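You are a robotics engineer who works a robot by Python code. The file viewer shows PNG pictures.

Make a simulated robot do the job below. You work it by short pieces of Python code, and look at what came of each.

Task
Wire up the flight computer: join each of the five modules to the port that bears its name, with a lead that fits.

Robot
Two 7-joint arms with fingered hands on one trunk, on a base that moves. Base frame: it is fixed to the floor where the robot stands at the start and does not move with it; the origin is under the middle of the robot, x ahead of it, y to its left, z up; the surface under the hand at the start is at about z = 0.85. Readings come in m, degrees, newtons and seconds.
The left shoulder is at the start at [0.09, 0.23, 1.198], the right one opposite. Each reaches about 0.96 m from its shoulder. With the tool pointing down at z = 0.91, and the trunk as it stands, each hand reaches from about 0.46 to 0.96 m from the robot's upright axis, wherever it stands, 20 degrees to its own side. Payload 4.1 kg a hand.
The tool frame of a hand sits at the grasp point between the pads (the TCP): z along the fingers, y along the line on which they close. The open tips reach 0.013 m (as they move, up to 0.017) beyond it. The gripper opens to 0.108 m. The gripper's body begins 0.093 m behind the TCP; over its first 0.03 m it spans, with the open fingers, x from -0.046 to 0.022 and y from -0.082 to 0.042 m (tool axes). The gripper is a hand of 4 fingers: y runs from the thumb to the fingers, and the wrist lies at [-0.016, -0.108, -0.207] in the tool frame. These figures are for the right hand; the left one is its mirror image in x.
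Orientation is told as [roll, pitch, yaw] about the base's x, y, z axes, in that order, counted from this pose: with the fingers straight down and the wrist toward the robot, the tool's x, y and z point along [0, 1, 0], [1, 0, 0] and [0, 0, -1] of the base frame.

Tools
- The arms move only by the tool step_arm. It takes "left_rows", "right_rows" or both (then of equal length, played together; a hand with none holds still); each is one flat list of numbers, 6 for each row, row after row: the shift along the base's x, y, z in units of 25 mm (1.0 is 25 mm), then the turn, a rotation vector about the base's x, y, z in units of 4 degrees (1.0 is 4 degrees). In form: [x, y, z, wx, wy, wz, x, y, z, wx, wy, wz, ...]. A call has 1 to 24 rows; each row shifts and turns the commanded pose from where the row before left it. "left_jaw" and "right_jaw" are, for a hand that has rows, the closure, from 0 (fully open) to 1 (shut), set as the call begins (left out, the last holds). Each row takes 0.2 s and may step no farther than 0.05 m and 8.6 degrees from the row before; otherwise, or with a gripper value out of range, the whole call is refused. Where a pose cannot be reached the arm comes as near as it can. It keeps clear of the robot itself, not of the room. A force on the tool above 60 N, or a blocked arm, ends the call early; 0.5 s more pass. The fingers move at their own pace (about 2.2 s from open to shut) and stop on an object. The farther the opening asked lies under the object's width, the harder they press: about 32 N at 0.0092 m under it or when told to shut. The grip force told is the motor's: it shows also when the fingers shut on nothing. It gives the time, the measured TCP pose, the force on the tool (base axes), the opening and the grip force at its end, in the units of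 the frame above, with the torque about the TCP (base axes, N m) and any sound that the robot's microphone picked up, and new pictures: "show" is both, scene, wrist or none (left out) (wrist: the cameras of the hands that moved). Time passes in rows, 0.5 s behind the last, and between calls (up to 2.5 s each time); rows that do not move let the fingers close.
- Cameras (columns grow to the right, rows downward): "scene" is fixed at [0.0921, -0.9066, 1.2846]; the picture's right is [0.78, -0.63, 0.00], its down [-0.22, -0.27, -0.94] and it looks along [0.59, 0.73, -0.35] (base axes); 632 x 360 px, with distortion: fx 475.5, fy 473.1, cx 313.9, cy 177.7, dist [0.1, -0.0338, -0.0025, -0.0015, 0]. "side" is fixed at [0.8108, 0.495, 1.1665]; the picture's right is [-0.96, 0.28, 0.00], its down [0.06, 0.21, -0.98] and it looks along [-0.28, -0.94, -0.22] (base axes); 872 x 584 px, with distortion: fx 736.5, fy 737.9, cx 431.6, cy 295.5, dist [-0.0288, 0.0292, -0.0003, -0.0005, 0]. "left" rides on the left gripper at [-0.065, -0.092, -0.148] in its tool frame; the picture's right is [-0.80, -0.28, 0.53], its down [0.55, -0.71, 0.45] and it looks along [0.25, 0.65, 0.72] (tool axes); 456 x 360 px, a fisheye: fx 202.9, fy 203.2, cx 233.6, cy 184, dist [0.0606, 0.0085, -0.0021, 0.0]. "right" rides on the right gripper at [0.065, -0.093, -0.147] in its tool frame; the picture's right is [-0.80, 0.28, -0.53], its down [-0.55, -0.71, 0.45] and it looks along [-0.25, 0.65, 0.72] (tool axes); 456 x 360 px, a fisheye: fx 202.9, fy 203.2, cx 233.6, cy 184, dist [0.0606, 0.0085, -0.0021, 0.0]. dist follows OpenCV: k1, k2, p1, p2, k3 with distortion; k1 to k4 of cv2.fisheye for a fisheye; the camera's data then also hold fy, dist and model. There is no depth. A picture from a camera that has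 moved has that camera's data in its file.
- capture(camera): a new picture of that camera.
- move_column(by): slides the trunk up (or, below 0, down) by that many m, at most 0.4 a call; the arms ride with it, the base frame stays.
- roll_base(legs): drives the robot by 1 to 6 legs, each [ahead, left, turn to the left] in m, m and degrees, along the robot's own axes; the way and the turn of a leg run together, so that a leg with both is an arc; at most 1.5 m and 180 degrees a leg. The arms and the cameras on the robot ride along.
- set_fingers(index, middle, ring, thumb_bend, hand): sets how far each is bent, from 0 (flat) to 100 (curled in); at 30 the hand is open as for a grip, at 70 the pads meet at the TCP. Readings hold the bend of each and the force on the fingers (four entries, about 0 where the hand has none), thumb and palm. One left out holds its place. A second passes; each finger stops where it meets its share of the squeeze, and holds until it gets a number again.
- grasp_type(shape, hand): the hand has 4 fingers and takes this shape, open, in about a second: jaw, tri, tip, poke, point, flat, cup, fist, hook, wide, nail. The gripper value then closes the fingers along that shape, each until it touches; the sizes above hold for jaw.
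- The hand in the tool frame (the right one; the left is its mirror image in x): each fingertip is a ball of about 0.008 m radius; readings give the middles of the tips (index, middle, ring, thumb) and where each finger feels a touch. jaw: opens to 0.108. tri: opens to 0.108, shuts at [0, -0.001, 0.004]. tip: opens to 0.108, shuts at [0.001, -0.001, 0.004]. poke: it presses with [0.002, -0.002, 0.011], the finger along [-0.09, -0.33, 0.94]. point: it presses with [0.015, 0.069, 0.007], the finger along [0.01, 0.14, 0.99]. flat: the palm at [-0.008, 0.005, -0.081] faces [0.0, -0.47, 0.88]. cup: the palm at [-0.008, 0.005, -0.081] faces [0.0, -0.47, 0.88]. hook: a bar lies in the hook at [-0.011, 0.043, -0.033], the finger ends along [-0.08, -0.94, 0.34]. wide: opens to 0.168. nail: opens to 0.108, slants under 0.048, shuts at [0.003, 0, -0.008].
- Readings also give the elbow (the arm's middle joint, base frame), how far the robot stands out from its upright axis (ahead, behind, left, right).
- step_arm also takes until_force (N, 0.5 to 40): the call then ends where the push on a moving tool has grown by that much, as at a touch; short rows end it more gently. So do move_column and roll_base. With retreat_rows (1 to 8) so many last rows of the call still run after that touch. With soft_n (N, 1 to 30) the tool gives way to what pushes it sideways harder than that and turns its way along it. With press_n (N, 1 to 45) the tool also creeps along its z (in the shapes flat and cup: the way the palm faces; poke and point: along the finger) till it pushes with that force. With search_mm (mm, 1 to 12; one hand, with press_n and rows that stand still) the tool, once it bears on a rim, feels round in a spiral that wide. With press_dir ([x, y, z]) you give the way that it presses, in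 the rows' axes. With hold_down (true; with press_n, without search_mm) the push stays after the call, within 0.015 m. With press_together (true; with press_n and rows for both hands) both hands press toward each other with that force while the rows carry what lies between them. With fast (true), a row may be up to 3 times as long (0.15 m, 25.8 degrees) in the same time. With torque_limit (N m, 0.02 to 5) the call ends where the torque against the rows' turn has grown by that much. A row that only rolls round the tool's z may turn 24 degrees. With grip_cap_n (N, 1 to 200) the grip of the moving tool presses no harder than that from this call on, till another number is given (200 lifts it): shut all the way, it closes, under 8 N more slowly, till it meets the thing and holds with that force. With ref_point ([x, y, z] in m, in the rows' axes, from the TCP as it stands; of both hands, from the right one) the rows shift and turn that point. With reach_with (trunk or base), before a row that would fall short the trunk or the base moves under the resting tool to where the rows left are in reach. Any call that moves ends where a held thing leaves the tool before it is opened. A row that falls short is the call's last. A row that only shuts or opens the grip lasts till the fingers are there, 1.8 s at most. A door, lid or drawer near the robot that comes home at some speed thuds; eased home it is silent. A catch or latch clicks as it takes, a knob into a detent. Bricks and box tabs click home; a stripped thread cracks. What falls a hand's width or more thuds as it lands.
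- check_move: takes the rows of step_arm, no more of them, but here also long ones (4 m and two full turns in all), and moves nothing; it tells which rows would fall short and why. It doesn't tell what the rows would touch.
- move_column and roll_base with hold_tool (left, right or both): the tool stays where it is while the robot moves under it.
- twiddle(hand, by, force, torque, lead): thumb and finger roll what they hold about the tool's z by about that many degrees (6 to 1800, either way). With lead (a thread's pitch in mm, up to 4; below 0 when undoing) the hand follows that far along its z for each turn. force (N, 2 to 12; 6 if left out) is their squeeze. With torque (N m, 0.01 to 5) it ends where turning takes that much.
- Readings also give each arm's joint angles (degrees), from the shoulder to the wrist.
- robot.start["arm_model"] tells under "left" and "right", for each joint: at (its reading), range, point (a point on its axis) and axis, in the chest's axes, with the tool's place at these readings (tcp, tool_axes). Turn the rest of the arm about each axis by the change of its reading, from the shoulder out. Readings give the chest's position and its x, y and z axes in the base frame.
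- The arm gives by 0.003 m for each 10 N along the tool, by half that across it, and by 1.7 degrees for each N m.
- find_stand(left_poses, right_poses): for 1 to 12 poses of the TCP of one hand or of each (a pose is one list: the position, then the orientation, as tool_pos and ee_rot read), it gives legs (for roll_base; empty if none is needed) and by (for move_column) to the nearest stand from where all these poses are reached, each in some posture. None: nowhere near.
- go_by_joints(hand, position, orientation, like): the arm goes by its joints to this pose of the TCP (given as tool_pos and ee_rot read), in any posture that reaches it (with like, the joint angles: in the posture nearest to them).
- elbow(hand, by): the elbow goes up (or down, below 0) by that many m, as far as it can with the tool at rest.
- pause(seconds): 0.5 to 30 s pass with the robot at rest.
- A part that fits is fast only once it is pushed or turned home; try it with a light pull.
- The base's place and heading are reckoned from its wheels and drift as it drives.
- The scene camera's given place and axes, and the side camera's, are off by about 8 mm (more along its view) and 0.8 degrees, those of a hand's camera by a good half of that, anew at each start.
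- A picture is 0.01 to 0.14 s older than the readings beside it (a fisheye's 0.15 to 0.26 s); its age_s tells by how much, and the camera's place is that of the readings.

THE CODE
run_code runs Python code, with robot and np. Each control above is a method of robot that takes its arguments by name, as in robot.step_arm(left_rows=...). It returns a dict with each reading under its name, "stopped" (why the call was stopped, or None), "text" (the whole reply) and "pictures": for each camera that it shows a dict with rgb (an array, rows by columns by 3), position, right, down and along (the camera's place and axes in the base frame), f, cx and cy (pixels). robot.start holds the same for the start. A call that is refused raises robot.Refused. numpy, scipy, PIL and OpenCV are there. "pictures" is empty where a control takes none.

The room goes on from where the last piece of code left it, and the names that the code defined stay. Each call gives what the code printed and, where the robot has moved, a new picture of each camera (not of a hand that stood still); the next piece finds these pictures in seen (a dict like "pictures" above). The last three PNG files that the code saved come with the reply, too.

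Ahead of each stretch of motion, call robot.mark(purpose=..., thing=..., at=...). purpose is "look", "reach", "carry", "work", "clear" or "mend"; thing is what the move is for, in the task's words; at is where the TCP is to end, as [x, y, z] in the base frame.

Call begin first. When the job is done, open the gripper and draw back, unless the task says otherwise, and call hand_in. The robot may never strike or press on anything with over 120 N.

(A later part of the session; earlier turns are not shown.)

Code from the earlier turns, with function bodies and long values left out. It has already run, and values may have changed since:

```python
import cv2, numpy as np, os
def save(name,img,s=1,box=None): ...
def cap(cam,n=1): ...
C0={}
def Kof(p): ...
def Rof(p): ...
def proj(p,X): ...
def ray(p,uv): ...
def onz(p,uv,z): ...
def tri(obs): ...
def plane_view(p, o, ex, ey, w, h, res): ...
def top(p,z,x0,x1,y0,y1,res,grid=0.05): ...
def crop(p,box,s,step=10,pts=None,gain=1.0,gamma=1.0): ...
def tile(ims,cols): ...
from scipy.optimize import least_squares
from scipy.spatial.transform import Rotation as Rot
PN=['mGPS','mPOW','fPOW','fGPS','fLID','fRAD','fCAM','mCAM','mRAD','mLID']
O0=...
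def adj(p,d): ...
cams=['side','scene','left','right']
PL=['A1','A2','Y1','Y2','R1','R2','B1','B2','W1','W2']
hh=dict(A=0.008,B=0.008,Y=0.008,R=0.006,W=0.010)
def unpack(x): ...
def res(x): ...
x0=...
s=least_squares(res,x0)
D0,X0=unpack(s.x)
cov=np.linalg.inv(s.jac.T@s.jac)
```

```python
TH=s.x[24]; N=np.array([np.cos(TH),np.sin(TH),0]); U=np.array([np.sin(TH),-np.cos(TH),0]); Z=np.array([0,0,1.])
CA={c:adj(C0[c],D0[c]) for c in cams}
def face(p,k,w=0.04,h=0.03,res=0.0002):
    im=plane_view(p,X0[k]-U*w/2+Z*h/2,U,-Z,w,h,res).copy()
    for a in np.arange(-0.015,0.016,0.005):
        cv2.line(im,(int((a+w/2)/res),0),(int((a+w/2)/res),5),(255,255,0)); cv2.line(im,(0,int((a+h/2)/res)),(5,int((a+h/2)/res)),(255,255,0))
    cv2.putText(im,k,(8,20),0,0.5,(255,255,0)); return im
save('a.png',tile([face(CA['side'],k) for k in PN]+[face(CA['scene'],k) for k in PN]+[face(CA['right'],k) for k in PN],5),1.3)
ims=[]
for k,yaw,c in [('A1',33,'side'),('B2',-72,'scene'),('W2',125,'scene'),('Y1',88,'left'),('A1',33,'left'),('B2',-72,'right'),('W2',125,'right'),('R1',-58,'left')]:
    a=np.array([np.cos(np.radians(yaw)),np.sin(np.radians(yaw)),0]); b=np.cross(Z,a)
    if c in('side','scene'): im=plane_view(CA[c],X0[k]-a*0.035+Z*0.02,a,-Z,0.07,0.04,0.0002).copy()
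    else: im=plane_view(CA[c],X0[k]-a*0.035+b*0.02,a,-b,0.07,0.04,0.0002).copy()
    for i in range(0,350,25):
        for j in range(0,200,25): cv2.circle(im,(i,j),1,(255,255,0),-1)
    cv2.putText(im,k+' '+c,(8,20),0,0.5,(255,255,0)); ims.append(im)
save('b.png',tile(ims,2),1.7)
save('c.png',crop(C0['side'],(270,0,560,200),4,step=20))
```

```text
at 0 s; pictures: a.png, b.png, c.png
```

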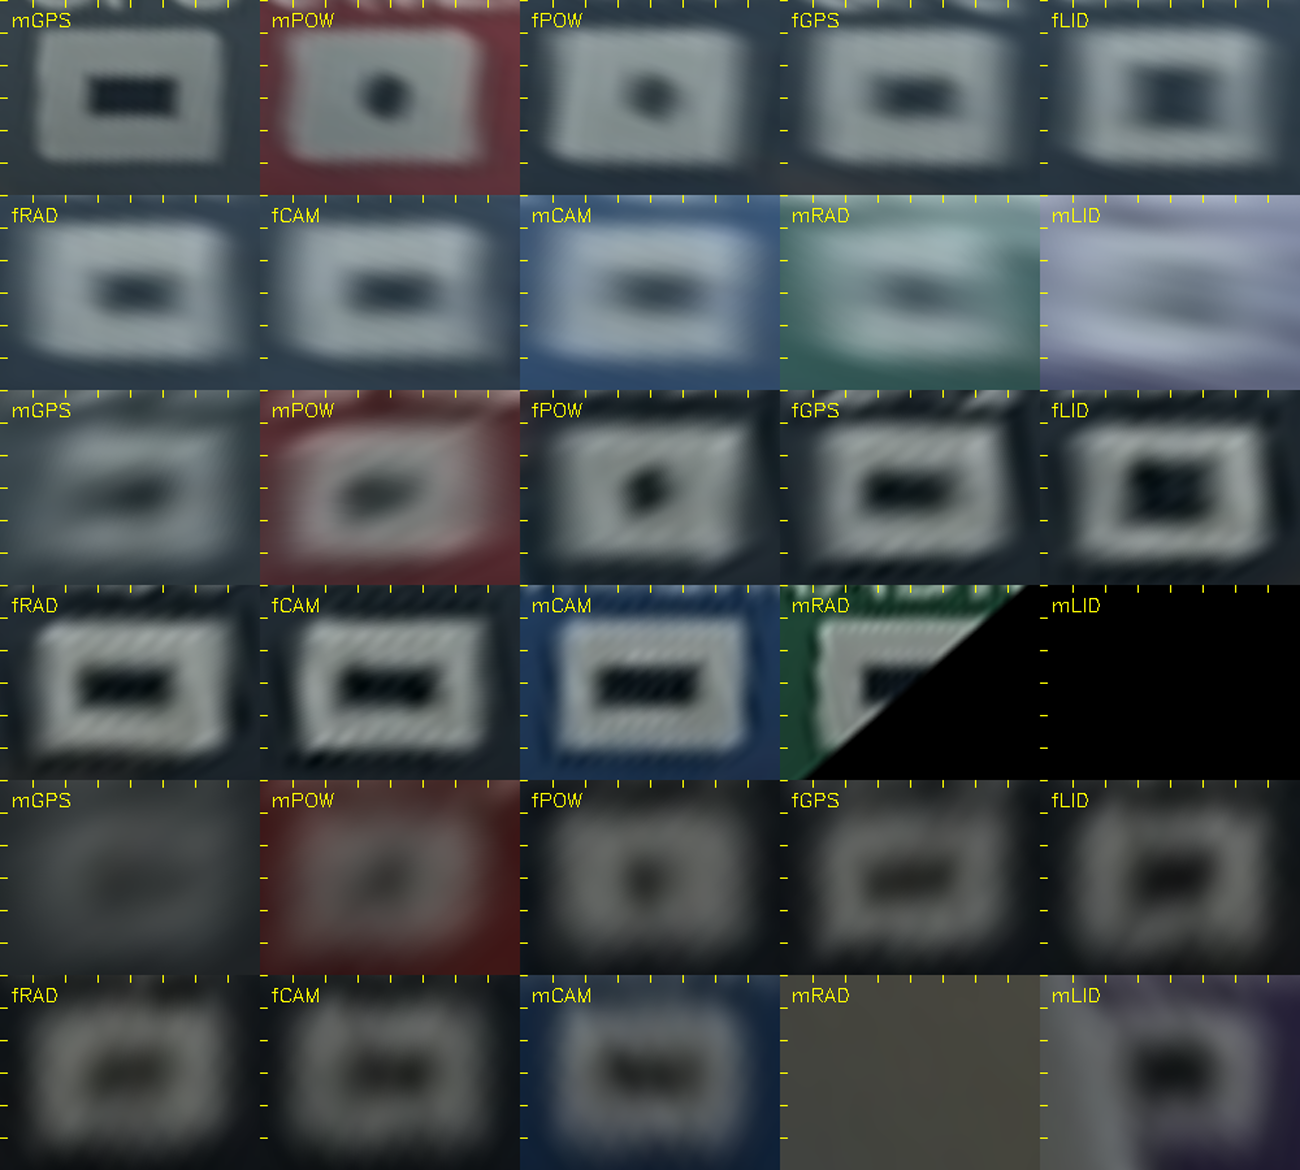

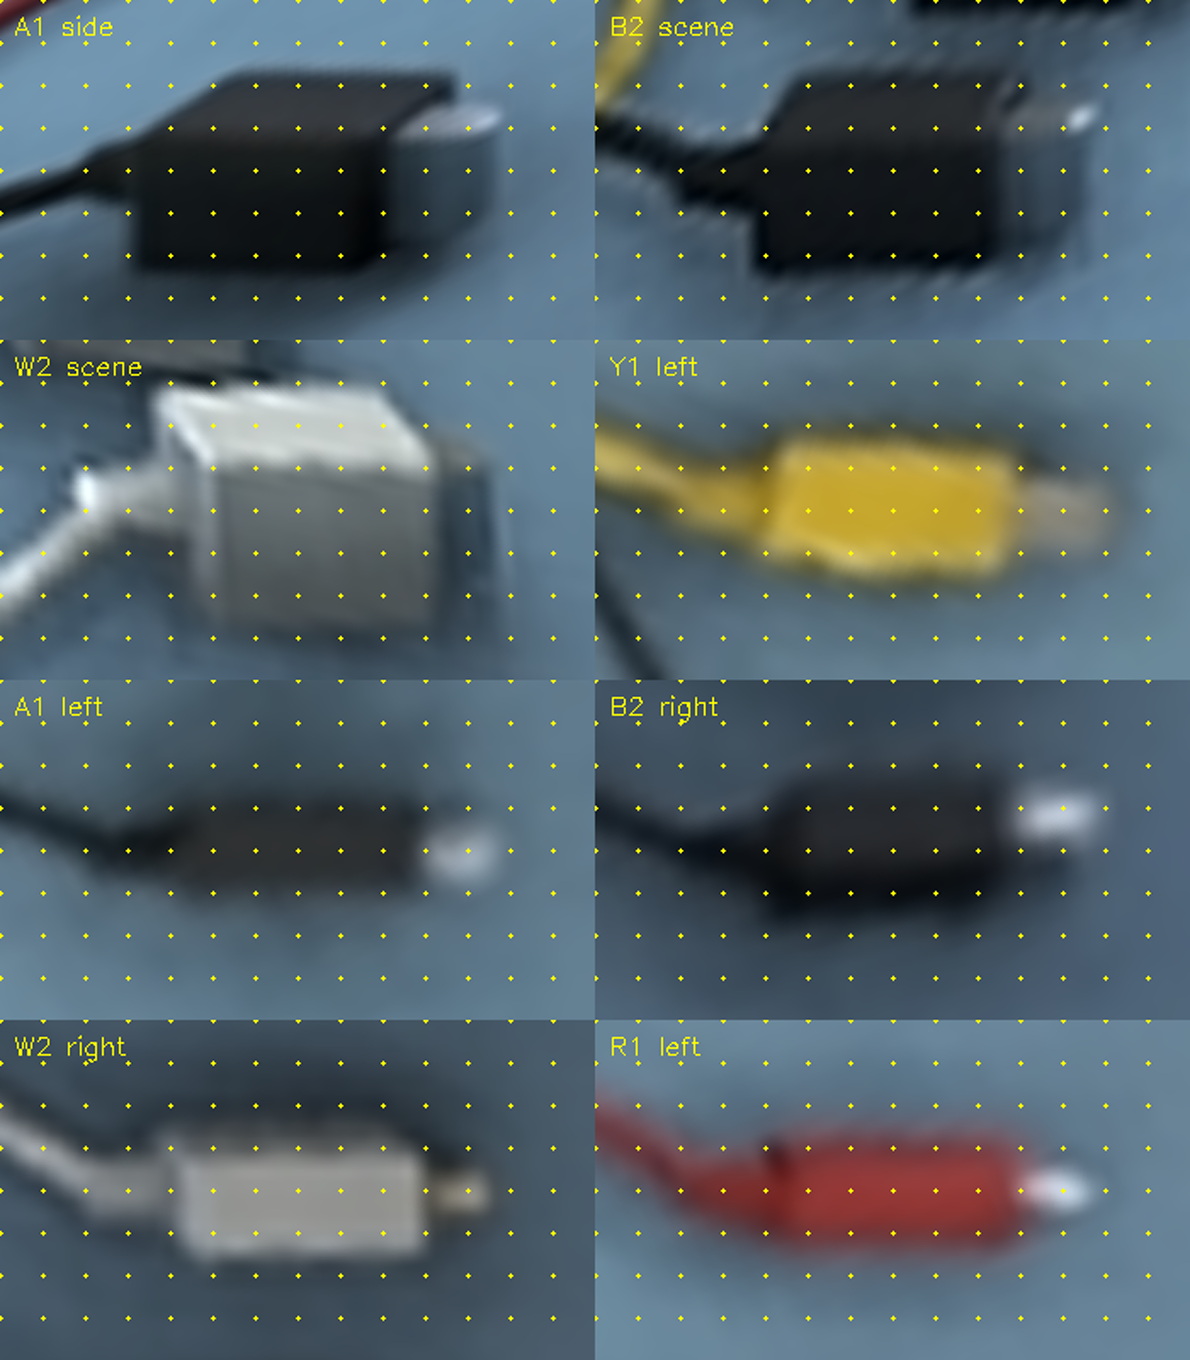

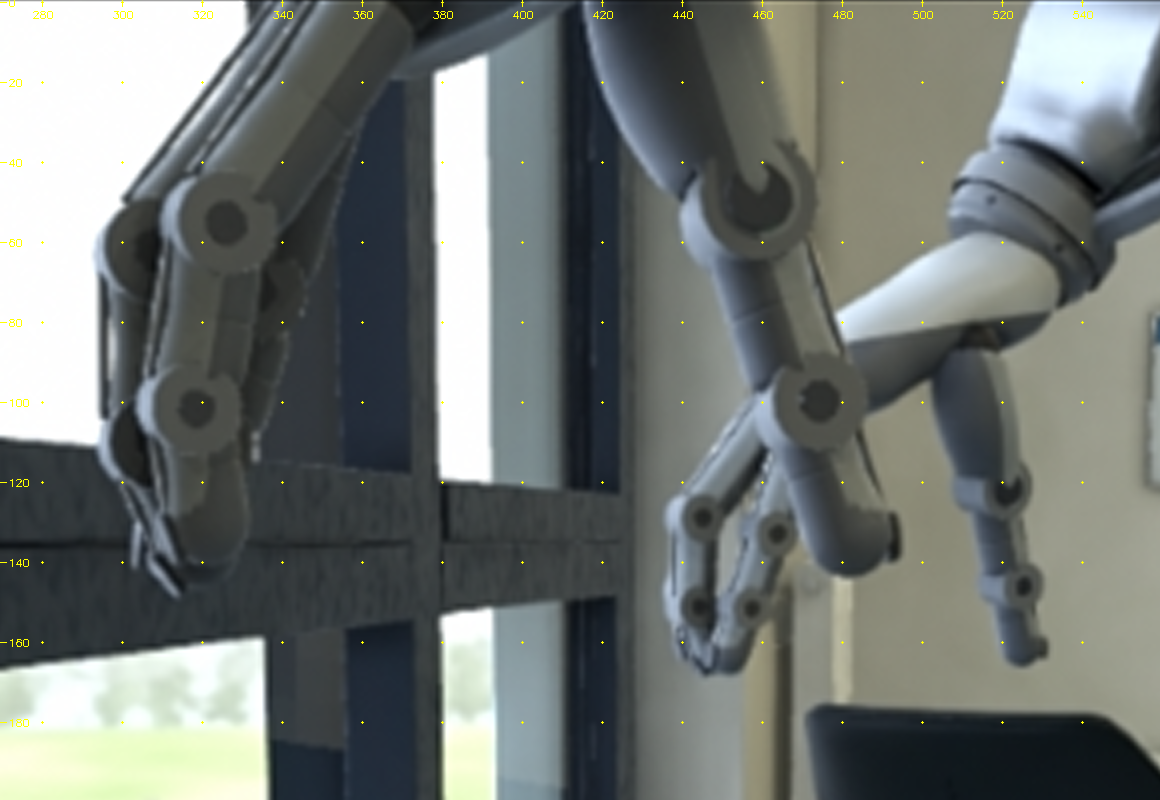

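```python
AM=robot.start['arm_model']
R0=np.array([[0,1,0],[1,0,0],[0,0,-1.]]).T   # columns: tool x,y,z in base
def Rrpy(rpy): return Rot.from_euler('xyz',rpy,degrees=True).as_matrix()@R0
def rpyR(R): return Rot.from_matrix(R@R0.T).as_euler('xyz',degrees=True)
def Rz(d): return Rot.from_euler('z',d,degrees=True).as_matrix()
def Rax(a,d): return Rot.from_rotvec(np.array(a,float)/np.linalg.norm(a)*np.radians(d)).as_matrix()
def rod(a,t):
    K=np.array([[0,-a[2],a[1]],[a[2],0,-a[0]],[-a[1],a[0],0]]); return np.eye(3)+np.sin(t)*K+(1-np.cos(t))*K@K
AMx={h:dict(at=np.array(AM[h]['at']),rg=np.array(AM[h]['range']),p=np.array(AM[h]['point']),a=np.array(AM[h]['axis'])/np.linalg.norm(AM[h]['axis'],axis=1)[:,None],tcp=np.array(AM[h]['tcp']),R=np.array(AM[h]['tool_axes']).T) for h in('left','right')}
def fk(h,q,full=False):
    m=AMx[h]; R=np.eye(3); t=np.zeros(3); ps=[]; ax=[]
    for i in range(7):
        ps.append(R@m['p'][i]+t); ax.append(R@m['a'][i])
        Ri=rod(m['a'][i],np.radians(q[i]-m['at'][i])); t=R@(m['p'][i]-Ri@m['p'][i])+t; R=R@Ri
    if full: return R@m['tcp']+t,R@m['R'],np.array(ps),np.array(ax)
    return R@m['tcp']+t,R@m['R']
def ik(h,p,R,q0,it=80,marg=4):
    m=AMx[h]; q=np.array(q0,float); lo=m['rg'][:,0]+marg; hi=m['rg'][:,1]-marg; mid=(lo+hi)/2
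    for k in range(it):
        pp,RR,ps,ax=fk(h,q,True)
        e=np.r_[p-pp,0.25*Rot.from_matrix(R@RR.T).as_rotvec()]
        J=np.r_[np.cross(ax,pp-ps).T,0.25*ax.T]
        g=-((q-mid)/((hi-lo)/2))**5*0.05*(k<it-15)
        w=np.ones(7)
        for rep in range(2):
            Jw=J*w; Ji=Jw.T@np.linalg.inv(Jw@Jw.T+1e-4*np.eye(6)); dq=Ji@e+w*(g-Ji@(Jw@g))
            w=np.where(((q<=lo+1e-6)&(dq<0))|((q>=hi-1e-6)&(dq>0)),0,w)
        dq*=min(1,0.3/max(1e-9,np.abs(dq).max()))
        q=np.clip(q+np.degrees(dq),lo,hi)
    pp,RR,ps,ax=fk(h,q,True); e=np.linalg.norm(np.r_[p-pp,0.25*Rot.from_matrix(R@RR.T).as_rotvec()])
    return q,e,np.min(np.minimum(q-m['rg'][:,0],m['rg'][:,1]-q)),ps
def W(n,u,z): return N*n+U*u+Z*z
def nu(X): return np.array([X@N,X@U,X[2]])
THd=np.degrees(TH)
def tochest(p,R,stand):
    x,y,hd,dz=stand; Rb=Rz(hd); c=np.array([x,y,1.168+dz])
    return Rb.T@(p-c),Rb.T@R
seeds={'left':[AMx['left']['at'],[60,50,-70,80,-90,70,-60],[30,30,-40,80,-60,40,0]],'right':[[115,37,87,75,93,-75,115],[60,50,70,80,90,-70,60],[30,30,40,80,60,-40,0]]}
def best(h,p,R,stand):
    pc,Rc=tochest(p,R,stand); o=[ik(h,pc,Rc,s0,50) for s0 in seeds[h]]
    return min(o,key=lambda r:(r[1]>0.002,r[1] if r[1]>0.002 else -r[2]))
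for k in X0: print(k,nu(X0[k]))
DIR=dict(A1=58,A2=58,Y1=113,Y2=113,R1=-33,R2=-33,B1=-47,B2=-47,W1=150,W2=150)
def table(stand,tilt=0):
    for k in PN+PL[::2]:
        row=k.ljust(5)
        for h in('left','right'):
            for sg in(-90,90):
                d=DIR.get(k,0); p=X0[k]-(N*0.02 if k in PN else 0)
                a=Rz(THd+d)@np.array([1,0,0]); R=Rax(np.cross(a,Z),tilt)@Rz(THd+d+sg)@R0
                q,e,mg,_=best(h,p,R,stand)
                row+=' | %s%+d %s'%(h[0],sg,('ok m%3.0f e%3.0f'%(mg,q[3])) if e<0.002 else 'no  %4.0f mm'%(e*1000))
        print(row)
import time; t=time.time()
print(fk('right',robot.start['right_joint angles']))
table((0,0,0,0)); print(time.time()-t)
```

```text
mGPS [ 0.8344 -0.2742  0.8849]
mPOW [ 0.8344 -0.1339  0.8849]
fPOW [0.8344 0.0004 0.8849]
fGPS [0.8344 0.042  0.8849]
fLID [0.8344 0.0837 0.8849]
fRAD [0.8344 0.1256 0.8849]
fCAM [0.8344 0.1675 0.8849]
mCAM [0.8344 0.2827 0.8849]
mRAD [0.8344 0.4023 0.8849]
mLID [0.8344 0.5215 0.8849]
A1 [ 0.6177 -0.2223  0.8588]
A2 [ 0.5837 -0.243   0.8587]
Y1 [ 0.5193 -0.2238  0.8588]
Y2 [ 0.4818 -0.2099  0.8585]
R1 [ 0.7046 -0.0549  0.8569]
R2 [ 0.6821 -0.0204  0.8568]
B1 [0.702  0.1975 0.8587]
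B2 [0.6739 0.2265 0.8591]
W1 [0.4714 0.1377 0.8615]
W2 [0.4523 0.1721 0.8611]
(array([ 0.4017, -0.5321, -0.0385]), array([[ 0.0009,  1.    ,  0.0051],
       [ 1.    , -0.0009, -0.003 ],
       [-0.003 ,  0.0051, -1.    ]]))
mGPS  | l-90 no   111 mm | l+90 no    84 mm | r-90 no    88 mm | r+90 no    15 mm
mPOW  | l-90 no   103 mm | l+90 no   102 mm | r-90 no    20 mm | r+90 ok m 53 e 58
fPOW  | l-90 no   113 mm | l+90 no   142 mm | r-90 ok m 14 e 31 | r+90 ok m 51 e 69
fGPS  | l-90 no   123 mm | l+90 no   162 mm | r-90 ok m 15 e 39 | r+90 ok m 50 e 70
fLID  | l-90 no   138 mm | l+90 no   185 mm | r-90 ok m 16 e 45 | r+90 ok m 48 e 70
fRAD  | l-90 no   270 mm | l+90 no   210 mm | r-90 ok m 18 e 50 | r+90 ok m 47 e 68
fCAM  | l-90 no   322 mm | l+90 no   237 mm | r-90 ok m 19 e 53 | r+90 ok m 45 e 66
mCAM  | l-90 no   290 mm | l+90 no   317 mm | r-90 ok m 21 e 57 | r+90 ok m 37 e 53
mRAD  | l-90 no   263 mm | l+90 no   349 mm | r-90 ok m 23 e 54 | r+90 no    15 mm
mLID  | l-90 no   369 mm | l+90 no   424 mm | r-90 ok m 28 e 42 | r+90 no    82 mm
A1    | l-90 ok m 15 e 90 | l+90 no    17 mm | r-90 ok m 13 e 97 | r+90 ok m 32 e 72
Y1    | l-90 ok m 39 e103 | l+90 ok m 21 e 50 | r-90 ok m 10 e119 | r+90 ok m 18 e 76
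R1    | l-90 no    78 mm | l+90 ok m  4 e 36 | r-90 ok m  5 e 40 | r+90 ok m 35 e109
B1    | l-90 no   167 mm | l+90 no   130 mm | r-90 ok m 11 e 63 | r+90 ok m 30 e114
W1    | l-90 no    58 mm | l+90 ok m 13 e 51 | r-90 ok m  7 e135 | r+90 no   106 mm
9.713131189346313
at 0 s; pictures: none, as the robot has not moved
```

```python
ST={'r':robot.start}
CMD={h:[np.array(robot.start[h+'_tool_pos']),Rrpy(robot.start[h+'_ee_rot'])] for h in('left','right')}
def meas(h,r=None):
    r=r or ST['r']; return np.array(r[h+'_tool_pos']),Rrpy(r[h+'_ee_rot'])
def rows_from(h,poses,start=None):
    p,R=start or CMD[h]; out=[]
    for q,Q in poses:
        out+=list((q-p)/0.025)+list(np.degrees(Rot.from_matrix(Q@R.T).as_rotvec())/4); p,R=q,Q
    return [float(v) for v in out]
def path(h,way,v=0.03,w=7.0,ease=True,start=None,nmin=1):
    # way: list of (p,R); corners rounded; returns poses, one for each row
    pts=[tuple(start or CMD[h])]+list(way); dense=[]
    for (a,A),(b,B) in zip(pts[:-1],pts[1:]):
        rv=Rot.from_matrix(B@A.T).as_rotvec(); T=max(np.linalg.norm(b-a)/v,np.degrees(np.linalg.norm(rv))/w,1e-6)
        dense.append((a,A,b,rv,T))
    Tt=sum(d[4] for d in dense)
    n=max(nmin,int(np.ceil(Tt+(1.5 if ease and Tt>1 else 0)-1e-6)))
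    sp=np.ones(n)
    if ease and n>=4: sp[0]=0.55; sp[-1]=0.3; sp[-2]=0.7
    ts=np.cumsum(sp)/sp.sum()*Tt; out=[]
    for t in ts:
        for i,(a,A,b,rv,T) in enumerate(dense):
            if t<=T+1e-9 or i==len(dense)-1:
                f=min(1,t/T); out.append((a+(b-a)*f,Rot.from_rotvec(rv*f).as_matrix()@A)); break
            t-=T
    return out
def brief(r,h='right'):
    print('t',r['clock'],'stopped',r['stopped'],'| pos',r[h+'_tool_pos'],'nu',nu(np.array(r[h+'_tool_pos'])),'rot',r[h+'_ee_rot'],'| err mm',np.round((np.array(r[h+'_tool_pos'])-CMD[h][0])*1000,1))
    print('   F',r[h+'_contact_force'],'T',r[h+'_wrist_torque'],'w',r[h+'_width'],'grip',r[h+'_finger_force'],'ff',r[h+'_finger forces'],'tips',r[h+'_fingertips'],'q',r[h+'_joint angles'])
    ex=[k for k in r if k not in robot.start]
    if ex: print('   extra',{k:r[k] for k in ex})
def play(h,poses,jaw=None,quiet=False,**kw):
    r=None
    for i in range(0,len(poses),24):
        ch=poses[i:i+24]; a={h+'_rows':rows_from(h,ch)}
        if jaw is not None: a[h+'_jaw']=float(jaw)
        r=robot.step_arm(**a,**kw); ST['r']=r
        if r['stopped'] or 'press_n' in kw or 'soft_n' in kw:
            CMD[h]=list(meas(h,r))
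            if r['stopped']: break
        else: CMD[h]=[ch[-1][0].copy(),ch[-1][1].copy()]
    if not quiet: brief(r,h)
    return r
def jaw_for(w): return float(np.clip(1-w/0.108,0,1))
def dirv(deg): return np.array([np.cos(np.radians(deg)),np.sin(np.radians(deg)),0])
def Rplug(deg): return Rz(deg-90)@R0      # right hand, tool x along the plug
aW=dirv(125); RW=Rplug(125); yW=RW[:,1]
pre=X0['W1']-aW*0.005+yW*0.009; pre[2]=0.915
ps=path('right',[(pre,RW)])
print(len(ps)); print(robot.check_move(right_rows=rows_from('right',ps))['text'])
lo=pre.copy(); lo[2]=0.855
ins=X0['mCAM']-N*0.02
ps=[(pre,RW),(lo,RW),(pre+[0,0,0.03],RW),((pre+ins)/2+[0,0,0.05],Rplug(50)),(ins-N*0.04,Rplug(THd)),(ins,Rplug(THd))]
print(robot.check_move(right_rows=rows_from('right',ps))['text'])
```

```text
12
right hand would fall short: row 6, 7, 8, 9, 10, 11 (row 6: joint 1, 4 at its end (1 is at the shoulder); short by 0.008 m and 1.0 degrees; another posture of the arm reaches the last pose; with reach_with the robot looks for a place from which the rows are in reach)
right fingertips at the last pose, as now bent (base frame): [[0.423, -0.28, 0.912], [0.435, -0.295, 0.912], [0.445, -0.31, 0.916], [0.332, -0.363, 0.914]]
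right hand would fall short: row 1, 2, 3, 4, 5, 6 (row 1: joint 1, 4 at its end (1 is at the shoulder); short by 0.152 m and 17.0 degrees; another posture of the arm reaches the last pose; with reach_with the robot looks for a place from which the rows are in reach)
right fingertips at the last pose, as now bent (base frame): [[0.599, -0.659, 0.882], [0.582, -0.652, 0.882], [0.565, -0.644, 0.886], [0.636, -0.542, 0.884]]
at 0 s; pictures: scene, side
```

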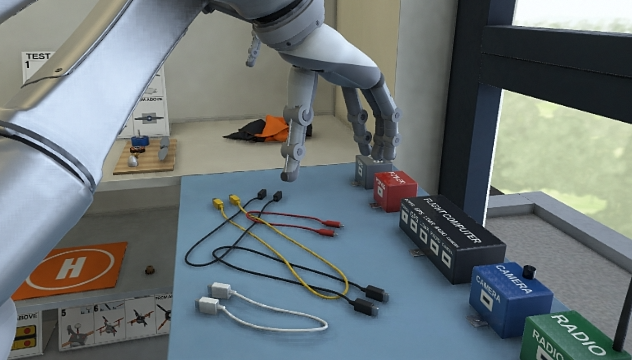

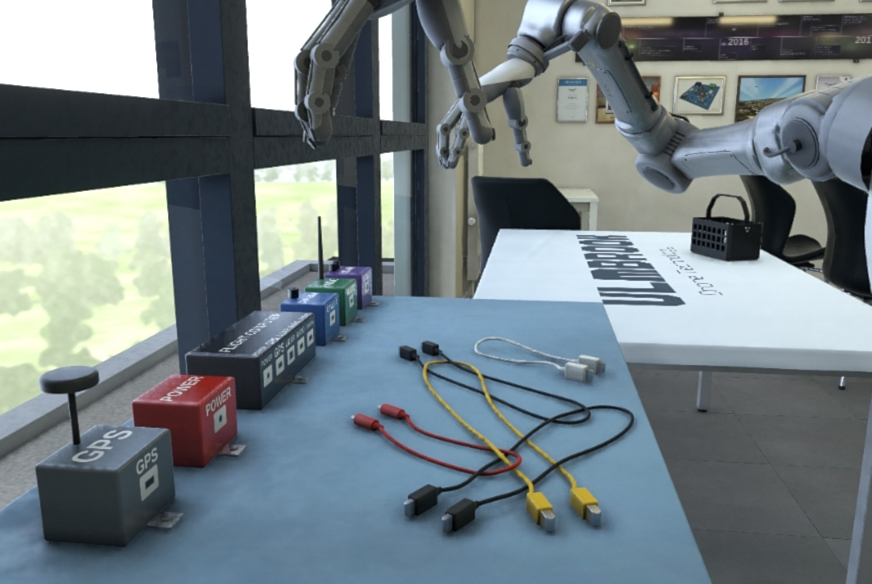

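```python
rng=np.random.default_rng(0)
def family(h,p,R,stand=(0,0,0,0),n=40):
    pc,Rc=tochest(p,R,stand); m=AMx[h]; sols=[]
    for i in range(n):
        q0=rng.uniform(m['rg'][:,0]*0.8,m['rg'][:,1]*0.8)
        q,e,mg,ps=ik(h,pc,Rc,q0,40,marg=2)
        if e<0.002 and not any(np.abs(q-s_[0]).max()<12 for s_ in sols): sols.append((q,mg,Rz(stand[2])@ps[3]+[stand[0],stand[1],1.168+stand[3]]))
    for q,mg,el in sorted(sols,key=lambda s_:(np.sign(s_[0][5]),s_[0][0])): print('  ',np.round(q),'m%.0f'%mg,'elbow',np.round(el,2))
    return sols
for nm,p,R in [('Wlo',lo,RW),('mCAM',ins,Rplug(THd)),('fPOW',X0['fPOW']-N*0.02,Rplug(THd))]:
    print(nm); family('right',p,R)
```

```text
Wlo
   [-64. 124.  12. 132. -33. -13. 118.] m2 elbow [ 0.16 -0.57  1.31]
   [  80.  103. -134.  142.   -5.  -20.   79.] m2 elbow [ 0.13 -0.6   1.27]
   [  94.   -3.  127.  132.  -55. -109. -148.] m6 elbow [ 0.46 -0.12  1.16]
   [ 105.   11.  142.  131.  -63.  -91. -160.] m5 elbow [ 0.46 -0.19  1.26]
   [ -57.  129.   25.  132. -149.   13. -108.] m9 elbow [ 0.19 -0.55  1.34]
   [ -13.   56.   12.  130. -110.   72.  169.] m3 elbow [ 0.03 -0.56  0.96]
   [ -10.   41.   21.  130. -115.   88.  161.] m11 elbow [ 0.03 -0.49  0.89]
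   [  -4.   25.   30.  131. -121.  104.  151.] m11 elbow [ 0.06 -0.41  0.83]
   [   2.   98.  -26.  130. -107.   30. -169.] m3 elbow [ 0.1  -0.62  1.21]
   [  24.  102.  -52.  131. -111.   24. -163.] m9 elbow [ 0.12 -0.61  1.24]
mCAM
   [  50.   17.   35.   59.  -50. -105.   77.] m10 elbow [ 0.39 -0.32  0.97]
   [ 57.  12.  54.  57. -68. -96.  72.] m19 elbow [ 0.42 -0.28  0.99]
   [ 65.   8.  74.  56. -86. -85.  70.] m30 elbow [ 0.44 -0.25  1.03]
   [ 75.  71. -95.  82.  76. -93. 142.] m22 elbow [ 0.33 -0.53  1.21]
   [  79.    7.  105.   57. -114.  -69.   72.] m30 elbow [ 0.46 -0.22  1.1 ]
   [  91.   12.  134.   61. -144.  -55.   82.] m13 elbow [ 0.47 -0.23  1.18]
   [  98.   63. -137.   81.   97.  -72.  144.] m10 elbow [ 0.37 -0.47  1.29]
   [  45.   22.   39.   78.  129.  112. -122.] m3 elbow [ 0.37 -0.36  0.95]
   [  54.   11.   58.   81.  109.   99. -131.] m16 elbow [ 0.41 -0.28  0.97]
   [  60.   67.  -58.   59. -126.  103.  -65.] m12 elbow [ 0.32 -0.53  1.15]
   [  63.    6.   74.   82.   97.   87. -134.] m28 elbow [ 0.43 -0.24  1.01]
   [  70.   69.  -80.   57. -112.   96.  -62.] m19 elbow [ 0.33 -0.53  1.19]
   [  78.   69.  -96.   57. -103.   90.  -60.] m25 elbow [ 0.34 -0.52  1.22]
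   [  88.   67. -119.   56.  -89.   81.  -59.] m28 elbow [ 0.36 -0.5   1.25]
   [  94.   64. -132.   56.  -80.   76.  -60.] m15 elbow [ 0.37 -0.48  1.27]
fPOW
   [  67.    3.   28.   33.  -50. -110.  106.] m5 elbow [ 0.44 -0.19  1.04]
   [  70.    0.   41.   32.  -63. -106.  104.] m9 elbow [ 0.44 -0.18  1.05]
   [  74.   -2.   61.   31.  -81. -101.  103.] m14 elbow [ 0.45 -0.16  1.07]
   [  77.   38.  -82.   59.   74. -109.  150.] m6 elbow [ 0.45 -0.35  1.15]
   [  81.   -4.   93.   32. -110.  -92.  103.] m19 elbow [ 0.45 -0.14  1.1 ]
   [  86.   -4.  112.   33. -127.  -87.  105.] m19 elbow [ 0.45 -0.14  1.12]
   [  90.   37. -109.   59.   96.  -96.  151.] m19 elbow [ 0.46 -0.33  1.21]
   [  91.   -3.  129.   36. -143.  -82.  108.] m18 elbow [ 0.46 -0.13  1.14]
   [  66.   -0.   47.   58.  106.  110. -101.] m5 elbow [ 0.44 -0.18  1.03]
   [  73.   -5.   65.   59.   91.  101. -103.] m14 elbow [ 0.44 -0.15  1.06]
   [  78.   35.  -70.   33. -122.  108.  -56.] m7 elbow [ 0.46 -0.34  1.15]
   [  84.   35.  -92.   31. -103.  102.  -54.] m13 elbow [ 0.46 -0.33  1.17]
   [  87.   34. -105.   31.  -90.   98.  -54.] m17 elbow [ 0.46 -0.32  1.19]
   [  90.   33. -118.   31.  -79.   94.  -54.] m21 elbow [ 0.46 -0.31  1.2 ]
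   [  93.   32. -131.   32.  -66.   90.  -55.] m16 elbow [ 0.46 -0.3   1.21]
   [100.   3. 134.  51.  31.  74. -85.] m13 elbow [ 0.46 -0.15  1.21]
at 0 s; pictures: none, as the robot has not moved
```

```python
def brod(a,t):
    K=np.array([[0,-a[2],a[1]],[a[2],0,-a[0]],[-a[1],a[0],0]]); return np.eye(3)+np.sin(t)[:,None,None]*K+(1-np.cos(t))[:,None,None]*(K@K)
def bfk(h,q):
    m=AMx[h]; B=len(q); R=np.tile(np.eye(3),(B,1,1)); t=np.zeros((B,3)); ps=[];ax=[]
    for i in range(7):
        ps.append(R@m['p'][i]+t); ax.append(R@m['a'][i])
        Ri=brod(m['a'][i],np.radians(q[:,i]-m['at'][i])); t=np.einsum('bij,bj->bi',R,m['p'][i]-Ri@m['p'][i])+t; R=R@Ri
    return R@m['tcp']+t,R@m['R'],np.stack(ps,1),np.stack(ax,1)
def bik(h,p,R,q,it=60,marg=3,lim=None):
    m=AMx[h]; q=np.array(q,float); rg=m['rg'] if lim is None else lim
    lo=rg[:,0]+marg; hi=rg[:,1]-marg; mid=m['rg'].mean(1); half=np.diff(m['rg'])[:,0]/2
    for k in range(it+1):
        pp,RR,ps,ax=bfk(h,q)
        e=np.c_[p-pp,0.25*Rot.from_matrix(R@RR.transpose(0,2,1)).as_rotvec()]
        if k==it: break
        J=np.concatenate([np.cross(ax,pp[:,None]-ps),0.25*ax],2).transpose(0,2,1)
        g=-((q-mid)/half)**5*0.12*(k<it-12); w=np.ones_like(q)
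        for rep in range(2):
            Jw=J*w[:,None]; Ji=Jw.transpose(0,2,1)@np.linalg.inv(Jw@Jw.transpose(0,2,1)+2e-4*np.eye(6))
            dq=np.einsum('bij,bj->bi',Ji,e-np.einsum('bij,bj->bi',Jw,g))+w*g
            w=np.where(((q<=lo+1e-6)&(dq<0))|((q>=hi-1e-6)&(dq>0)),0,w)
        dq*=np.minimum(1,0.3/np.maximum(1e-9,np.abs(dq).max(1)))[:,None]
        q=np.clip(q+np.degrees(dq),lo,hi)
    return q,np.linalg.norm(e,axis=1),np.minimum(q-m['rg'][:,0],m['rg'][:,1]-q).min(1),ps
TG={k:(X0[k]-N*0.02,Rplug(THd)) for k in ['mGPS','mPOW','fPOW','fCAM','mLID']}
for k in ['A1','Y2','R1','B2','W1','W2']: TG[k]=(X0[k],Rplug(THd+DIR[k]))
TG['W2up']=(X0['W2']+[0,0,0.06],RW)
limL=AMx['right']['rg'].copy(); limL[4]=[0,164]; limL[5]=[-115,-5]
limS=AMx['right']['rg'].copy(); limS[4]=[-164,0]; limS[5]=[5,115]
def scan(stands,lim,seed):
    Ps=[];Rs=[]
    for st in stands:
        for k,(p,R) in TG.items():
            a,b=tochest(p,R,st); Ps.append(a); Rs.append(b)
    q,e,mg,ps=bik('right',np.array(Ps),np.array(Rs),np.tile(seed,(len(Ps),1)),lim=lim)
    sc=np.where(e<0.002,mg,-e*1000).reshape(len(stands),-1)
    return sc,q.reshape(len(stands),-1,7)
stands=[(x,y,hd,dz) for x in(-0.06,0,0.06) for y in(0,0.08,0.16) for hd in(-25,-12,0,12) for dz in(0,0.1,0.2)]
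t=time.time()
print(list(TG))
for nm,lim,seed in [('long',limL,[60,70,-60,90,80,-80,90]),('short',limS,[60,70,-70,80,-100,70,-90])]:
    sc,q=scan(stands,lim,seed); print(nm,time.time()-t)
    for i in np.argsort(-np.sort(sc,1)[:,:2].sum(1))[:8]: print(stands[i],np.round(sc[i]))
    for st in [(0,0,0,0),(0,0,0,0.1),(0,0,0,0.2)]: print(' here',st,np.round(sc[stands.index(st)]))
```

```text
['mGPS', 'mPOW', 'fPOW', 'fCAM', 'mLID', 'A1', 'Y2', 'R1', 'B2', 'W1', 'W2', 'W2up']
long 2.2155885696411133
(0.06, 0.16, 12, 0) [ 13.  15.  17.  25. -30.  13. -42. -30.  -8.   5.   3. -19.]
(0.06, 0.16, 0, 0) [-19.  14.  16.  21. -33.  15.  -4. -12. -46.   5.   8.   6.]
(0.06, 0.08, 12, 0.2) [-29.  16.  17.  24. -10.  10.  17. -54. -25.  15.   8. -21.]
(0, 0.16, 12, 0) [-27.  14.  17.  24. -57.  16.   3.  -5.   3.  11.   8.   3.]
(0.06, 0.08, -12, 0) [-70.  -6.  15.  17.  36.  18.   9.  -3. -17.   3.   3. -14.]
(0.06, 0.08, 0, 0.2) [-62. -11.  18.  24. -21.  13.  26. -26. -25.  24.  25.  18.]
(0.06, 0.16, -12, 0) [-54.  -5.  15.  20. -41.  18.   5.   3. -19.   7.   8.   7.]
(0.06, 0.16, 0, 0.1) [-31.  15.  18.  25. -53.  13.  10. -43. -12.  12.  -3.  11.]
 here (0, 0, 0, 0) [-86. -20.  14.  16.  32.  18.  15. -13. -39. -67. -15. -57.]
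 here (0, 0, 0, 0.1) [-103.  -33.   14.   18.   38.   15.   24.  -16.  -75.    8.    8.   -3.]
 here (0, 0, 0, 0.2) [-130.  -61.  -13.   22.   25.   19.   33.   -5.  -41.   21.   21.   12.]
short 4.402252674102783
(0.06, 0, 12, 0.1) [-28.  19.  24.  29.  50.  30.  20.  21.  28.  10. -12.  -5.]
(0.06, 0, 12, 0.2) [-54.  20.  29.  36.  35.  34.  11.  25.  35.  11.  11.   9.]
(0.06, 0, 0, 0.1) [-64.   5.  22.  27.  46.  32.  23.  18.  24.   9.   9.   3.]
(0.06, 0.08, 12, 0.1) [-11.  22.  26.  33.  16.  30.  12.  22.  30. -22. -32. -35.]
(0.06, 0.08, 12, 0.2) [-40.  24.  33.  41. -28.  35.   3.  26.  36.  -9. -21. -22.]
(0.06, 0.08, 0, 0.1) [-52.  16.  25.  31.   6.  33.  16.  18.  24. -11. -12. -19.]
(0, 0, 12, 0.1) [-68.  -6.  23.  29.  35.  32.  21.  17.  25.  14.  11.   6.]
(0.06, 0, 0, 0) [-52.  12.  18.  21.  39.  29.  22.  15.  17.   3.   3. -28.]
 here (0, 0, 0, 0) [-97. -31.  16.  22.  38.  30.  31.  10.  16.  10.   4. -10.]
 here (0, 0, 0, 0.1) [-111.  -46.   14.   28.   27.   34.   25.   12.   21.   16.   15.   11.]
 here (0, 0, 0, 0.2) [-134.  -70.  -87.   25.   -7.   36.   16.  -30.   26.   17.   17.   19.]
at 0 s; pictures: none, as the robot has not moved
```

```python
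def trace(h,poses,q0,stand,every=1):
    q=np.array(q0,float)[None]
    for i,(p,R) in enumerate(poses):
        a,b=tochest(p,R,stand); q,e,mg,ps=bik(h,a[None],b[None],q,it=40 if i==0 else 20)
        if i%every==0 or e[0]>0.002: print(i,np.round(p,3),np.round(rpyR(R)),np.round(q[0]),'e%.0f m%.0f'%(e[0]*1000,mg[0]),'elbow',np.round(ps[0,3]+[stand[0],stand[1],1.168+stand[3]],2))
    return q[0]
hi=pre.copy(); hi[2]=0.97
ps=[(hi,RW)]+path('right',[(lo,RW),(pre,RW),((pre+ins)/2+[0,0,0.03],Rplug(50)),(ins-N*0.04,Rplug(THd)),(ins,Rplug(THd))],start=(hi,RW))
qq=trace('right',ps,[40,100,-60,125,-111,35,-150],(0,0,0,0.12),2)
a,b=tochest(hi,RW,(0,0,0,0.12)); qhi=bik('right',a[None],b[None],np.array([[40,100,-60,125,-111,35,-150.]]))[0][0]
qs=np.array(robot.start['right_joint angles'])
for f in np.linspace(0,1,9):
    p,R,pp,_=fk('right',qs+(qhi-qs)*f,True); print(np.round(p+[0,0,1.288],3),np.round(R[:,2],2),np.round(pp[3]+[0,0,1.288],2))
print(qhi)
```

```text
0 [ 0.379 -0.323  0.97 ] [ 0.  0. 35.] [  41.  102.  -71.  132. -115.   22. -159.] e0 m12 elbow [ 0.13 -0.61  1.37]
2 [ 0.379 -0.323  0.925] [ 0.  0. 35.] [  40.   97.  -75.  130. -128.   22. -150.] e0 m14 elbow [ 0.15 -0.61  1.34]
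4 [ 0.379 -0.323  0.867] [ 0.  0. 35.] [  35.   90.  -74.  125. -140.   22. -143.] e0 m19 elbow [ 0.17 -0.61  1.29]
6 [ 0.379 -0.323  0.901] [ 0.  0. 35.] [  39.   94.  -76.  128. -134.   22. -145.] e0 m16 elbow [ 0.16 -0.61  1.32]
8 [ 0.396 -0.342  0.917] [ 0.  0. 25.] [  36.   96.  -69.  129. -137.   27. -133.] e0 m15 elbow [ 0.15 -0.61  1.33]
10 [ 0.417 -0.367  0.92 ] [ 0.  0. 11.] [  30.   95.  -60.  129. -140.   36. -120.] e0 m15 elbow [ 0.14 -0.61  1.32]
12 [ 0.439 -0.392  0.922] [ 0.  0. -2.] [  26.   94.  -52.  127. -141.   45. -110.] e0 m17 elbow [ 0.14 -0.61  1.31]
14 [ 0.46  -0.417  0.925] [  0.   0. -16.] [  25.   91.  -48.  124. -141.   54. -103.] e0 m20 elbow [ 0.15 -0.61  1.3 ]
16 [ 0.482 -0.442  0.928] [  0.   0. -30.] [  27.   88.  -47.  120. -140.   63.  -95.] e0 m24 elbow [ 0.16 -0.61  1.28]
18 [ 0.502 -0.467  0.928] [  0.   0. -43.] [  31.   85.  -49.  114. -138.   71.  -88.] e0 m26 elbow [ 0.18 -0.6   1.27]
20 [ 0.517 -0.489  0.92 ] [  0.   0. -57.] [  37.   82.  -54.  108. -137.   78.  -79.] e0 m27 elbow [ 0.21 -0.6   1.26]
22 [ 0.532 -0.511  0.912] [  0.   0. -70.] [  44.   79.  -61.  100. -133.   82.  -70.] e0 m31 elbow [ 0.23 -0.59  1.26]
24 [ 0.547 -0.533  0.904] [  0.   0. -84.] [  51.   76.  -70.   91. -128.   84.  -62.] e0 m31 elbow [ 0.26 -0.57  1.27]
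26 [ 0.562 -0.555  0.896] [  0.   0. -97.] [  58.   73.  -78.   79. -121.   85.  -56.] e0 m30 elbow [ 0.29 -0.55  1.27]
28 [ 0.578 -0.577  0.887] [   0.    0. -111.] [  62.   68.  -85.   65. -113.   85.  -52.] e0 m30 elbow [ 0.32 -0.53  1.26]
30 [ 0.611 -0.597  0.885] [   0.    0. -115.] [  65.   62.  -89.   50. -108.   83.  -57.] e0 m32 elbow [ 0.35 -0.51  1.26]
[ 0.402 -0.532  1.25 ] [ 0.01 -0.   -1.  ] [ 0.03 -0.62  1.25]
[ 0.488 -0.567  1.282] [ 0.3  -0.48 -0.83] [ 0.06 -0.62  1.26]
[ 0.555 -0.562  1.348] [ 0.58 -0.76 -0.31] [ 0.09 -0.62  1.27]
[ 0.592 -0.495  1.417] [ 0.74 -0.59  0.34] [ 0.11 -0.62  1.28]
[ 0.591 -0.374  1.442] [0.7  0.02 0.72] [ 0.13 -0.62  1.3 ]
[ 0.554 -0.247  1.384] [0.47 0.69 0.54] [ 0.14 -0.61  1.32]
[ 0.492 -0.177  1.25 ] [ 0.18  0.98 -0.08] [ 0.14 -0.61  1.34]
[ 0.428 -0.206  1.091] [-0.02  0.67 -0.74] [ 0.14 -0.61  1.36]
[ 0.379 -0.323  0.97 ] [-0.  0. -1.] [ 0.13 -0.61  1.37]
[  44.6103  102.4758  -74.7177  131.8663 -115.5289   21.9726 -158.4158]
at 0 s; pictures: none, as the robot has not moved
```

```python
robot.mark(purpose='reach',thing='white lead for CAMERA',at=[float(v) for v in pre])
r=robot.grasp_type(shape='nail',hand='right'); ST['r']=r; print(r['text'])
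S=cap('scene',3); D=cap('side',3); H=cap('right',6)
save('a.png',tile([crop(S,(250,30,430,200),4,step=20),crop(D,(410,20,570,190),4,step=20)],2))
save('b.png',H['rgb'],2.5)
```

```text
clock: 0.9
left_tool_pos: [0.6724, -0.0414, 1.1648]
left_ee_rot: [0.1, 0.1, -0.1]
left_contact_force: [-0.2, 0.1, -0.3]
left_wrist_torque: [-0.01, 0.03, 0.04]
left_width: 0.1073
left_finger_force: 0.1
left_shape: jaw
left_bend: [30.0, 30.0, 30.0, 30.0]
left_finger forces: [0.0, 0.0, 0.1, 0.1, 0.1, 0.0]
left_fingertips: [[-0.0096, 0.0609, 0.0042], [0.0099, 0.0611, 0.004], [0.0278, 0.0617, 0.0001], [0.0065, -0.0605, 0.0022]]
left_joint angles: [115.6, 37.2, -86.9, 75.4, -93.4, 74.6, -115.2]
left_elbow: [0.4211, 0.2794, 1.3812]
right_tool_pos: [0.4088, -0.5362, 1.1249]
right_ee_rot: [0.2, 0.1, 0.0]
right_contact_force: [-0.2, -1.2, -0.9]
right_wrist_torque: [0.0, -0.05, -0.02]
right_width: 0.1003
right_finger_force: 0.1
right_shape: nail
right_bend: [31.0, 90.0, 93.0, 31.0]
right_finger forces: [0.0, 0.1, 0.0, 0.1, 0.0, 0.0]
right_fingertips: [[-0.0001, 0.0608, 0.0035], [-0.0098, -0.0045, -0.0458], [-0.0283, -0.0077, -0.0575], [-0.0073, -0.0605, 0.0021]]
right_joint angles: [-18.7, 79.5, 54.2, 130.3, 88.0, -91.0, 27.9]
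right_elbow: [0.0322, -0.6215, 1.1288]
trunk travel left (down, up): [-0.675, 0.265]
robot x, y, heading: [-0.002, -0.0007, 0.1]
stands out: [0.755, 0.289, 0.352, 0.692]
chest position: [0.0032, -0.0033, 1.168]
chest axes: [[1.0, 0.0, -0.0031], [0.0, 1.0, 0.0021], [0.0031, -0.0021, 1.0]]
at 5 s; pictures: scene, right, side, a.png, b.png
```

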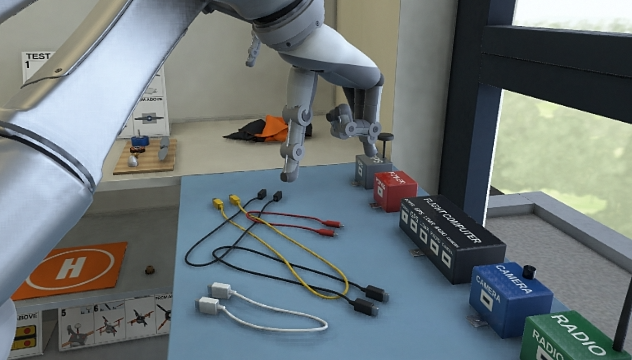

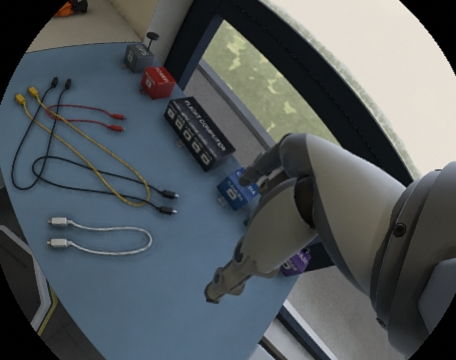

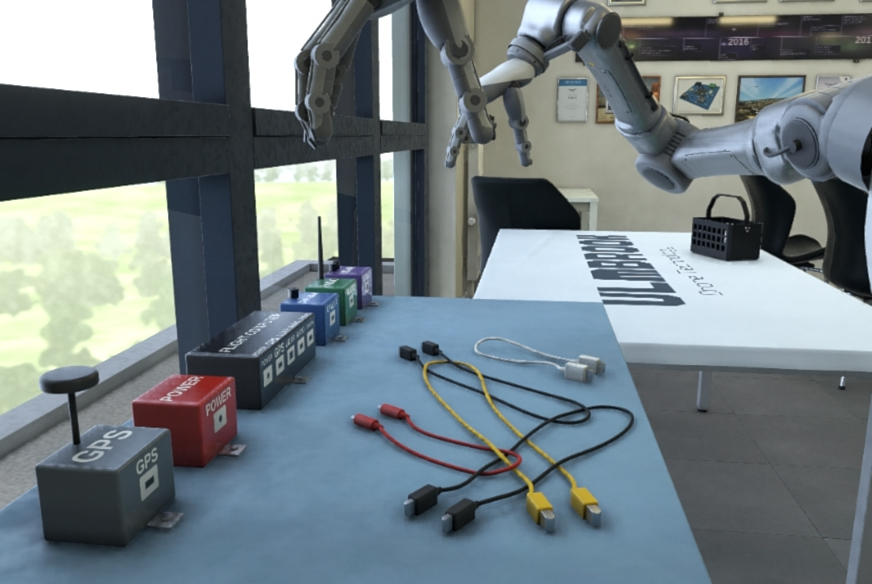

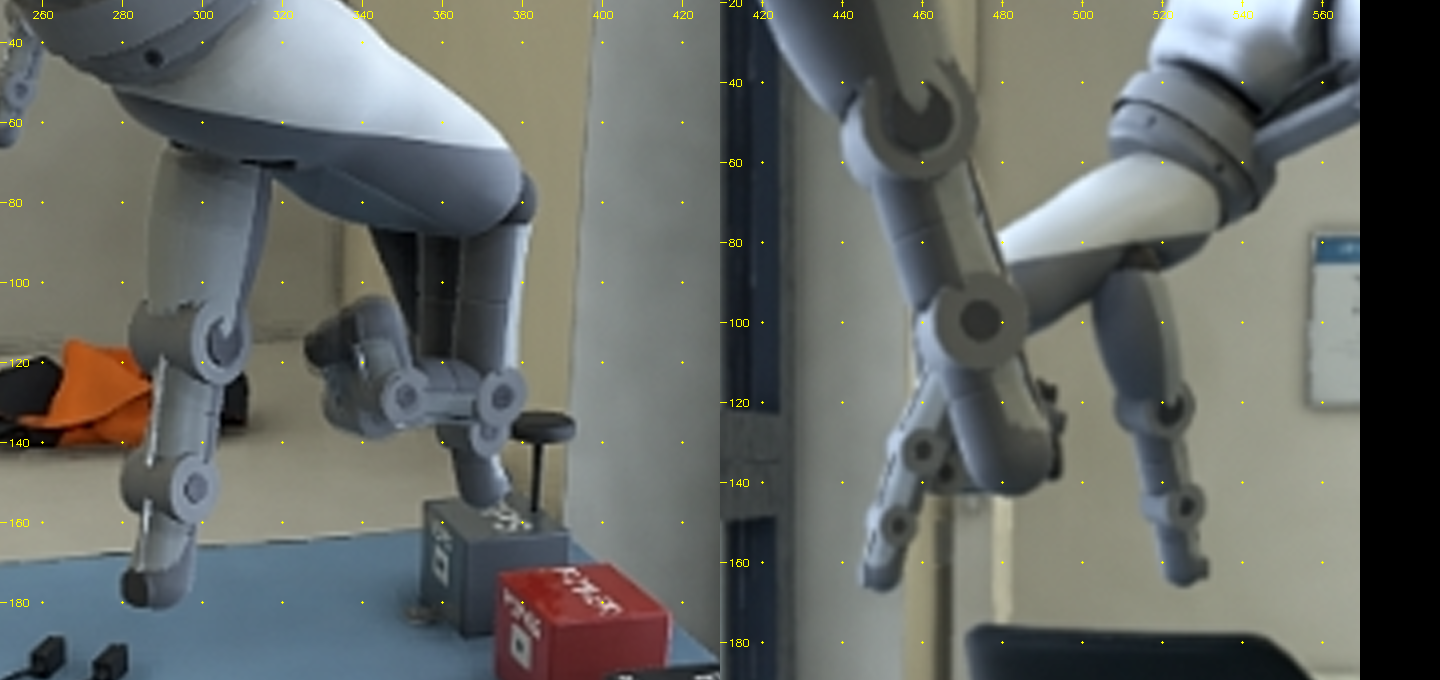

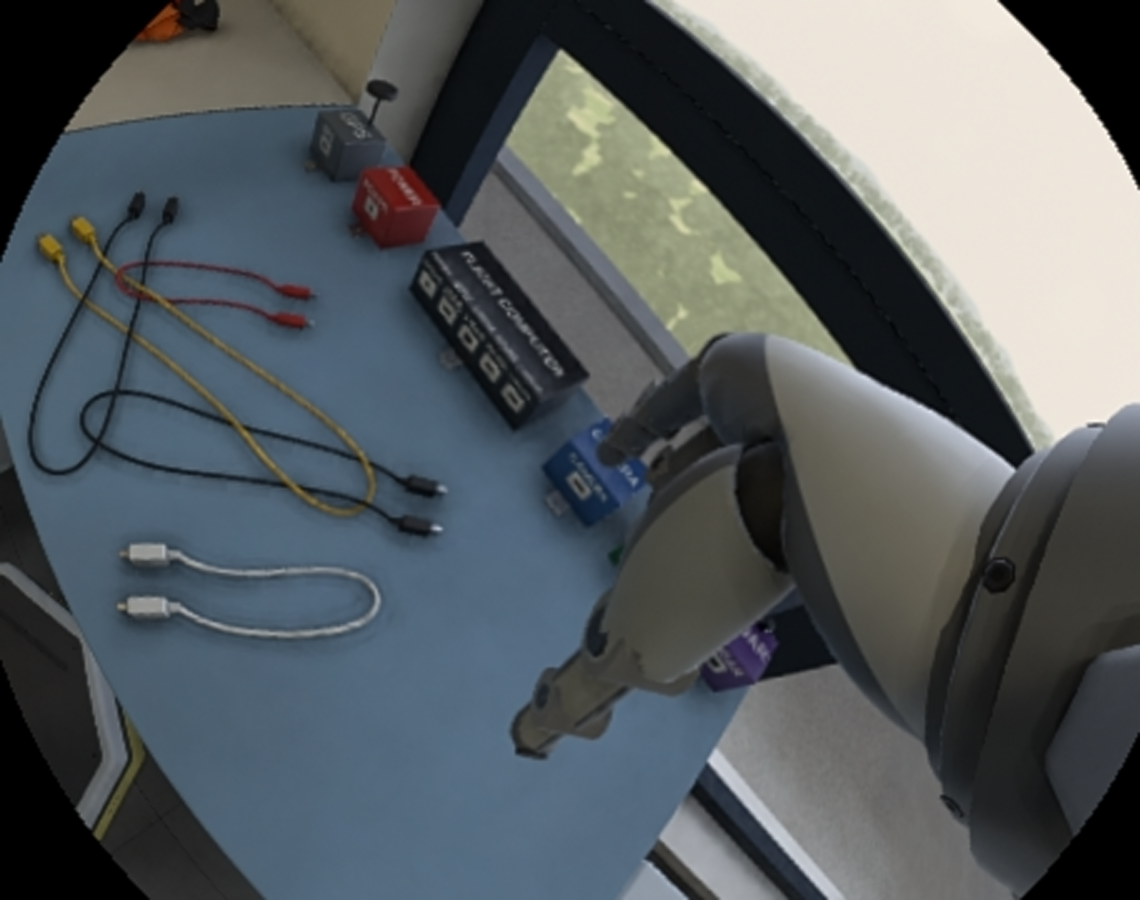

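```python
def sync(r):
    ST['r']=r
    for h in('left','right'): CMD[h]=list(meas(h,r))
r=robot.move_column(by=0.12); sync(r); brief(r); print(r['chest position'],r['left_tool_pos'])
try:
    r=robot.go_by_joints(hand='right',position=[float(v) for v in hi],orientation=[0,0,35],like=[float(v) for v in qhi])
    sync(r); CMD['right']=[hi.copy(),RW.copy()]; brief(r); print(r['chest position'],r['right_elbow'])
except robot.Refused as e: print('refused',e)
```

```text
t 9.3 stopped None | pos [0.4094, -0.5371, 1.243] nu [0.5981 0.3136 1.243 ] rot [0.2, 0.1, 0.0] | err mm [0. 0. 0.]
   F [0.8, -0.3, 0.0] T [-0.02, 0.0, 0.02] w 0.1003 grip 0.0 ff [0.0, 0.0, 0.1, 0.0, 0.0, 0.1] tips [[-0.0001, 0.0608, 0.0035], [-0.0104, -0.0045, -0.0504], [-0.0275, -0.0079, -0.06], [-0.0073, -0.0605, 0.0021]] q [-18.9, 79.7, 54.4, 130.2, 88.2, -90.9, 27.9]
[0.0042, -0.0022, 1.2876] [0.6738, -0.0422, 1.2847]
t 14.6 stopped None | pos [0.3802, -0.3225, 0.9699] nu [0.4809 0.1315 0.9699] rot [0.4, -0.2, 35.2] | err mm [ 1.   0.6 -0.1]
   F [0.9, 0.3, -0.1] T [-0.02, 0.02, 0.0] w 0.1002 grip 0.0 ff [0.0, 0.0, 0.0, 0.1, 0.0, 0.0] tips [[-0.0001, 0.0608, 0.0035], [-0.0095, -0.0049, -0.0502], [-0.0275, -0.0079, -0.06], [-0.0073, -0.0605, 0.0021]] q [42.6, 103.1, -72.2, 133.3, -116.9, 22.4, -156.7]
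[0.0046, -0.0032, 1.2896] [0.1331, -0.6119, 1.3745]
at 15 s; pictures: scene, right, left, side
```

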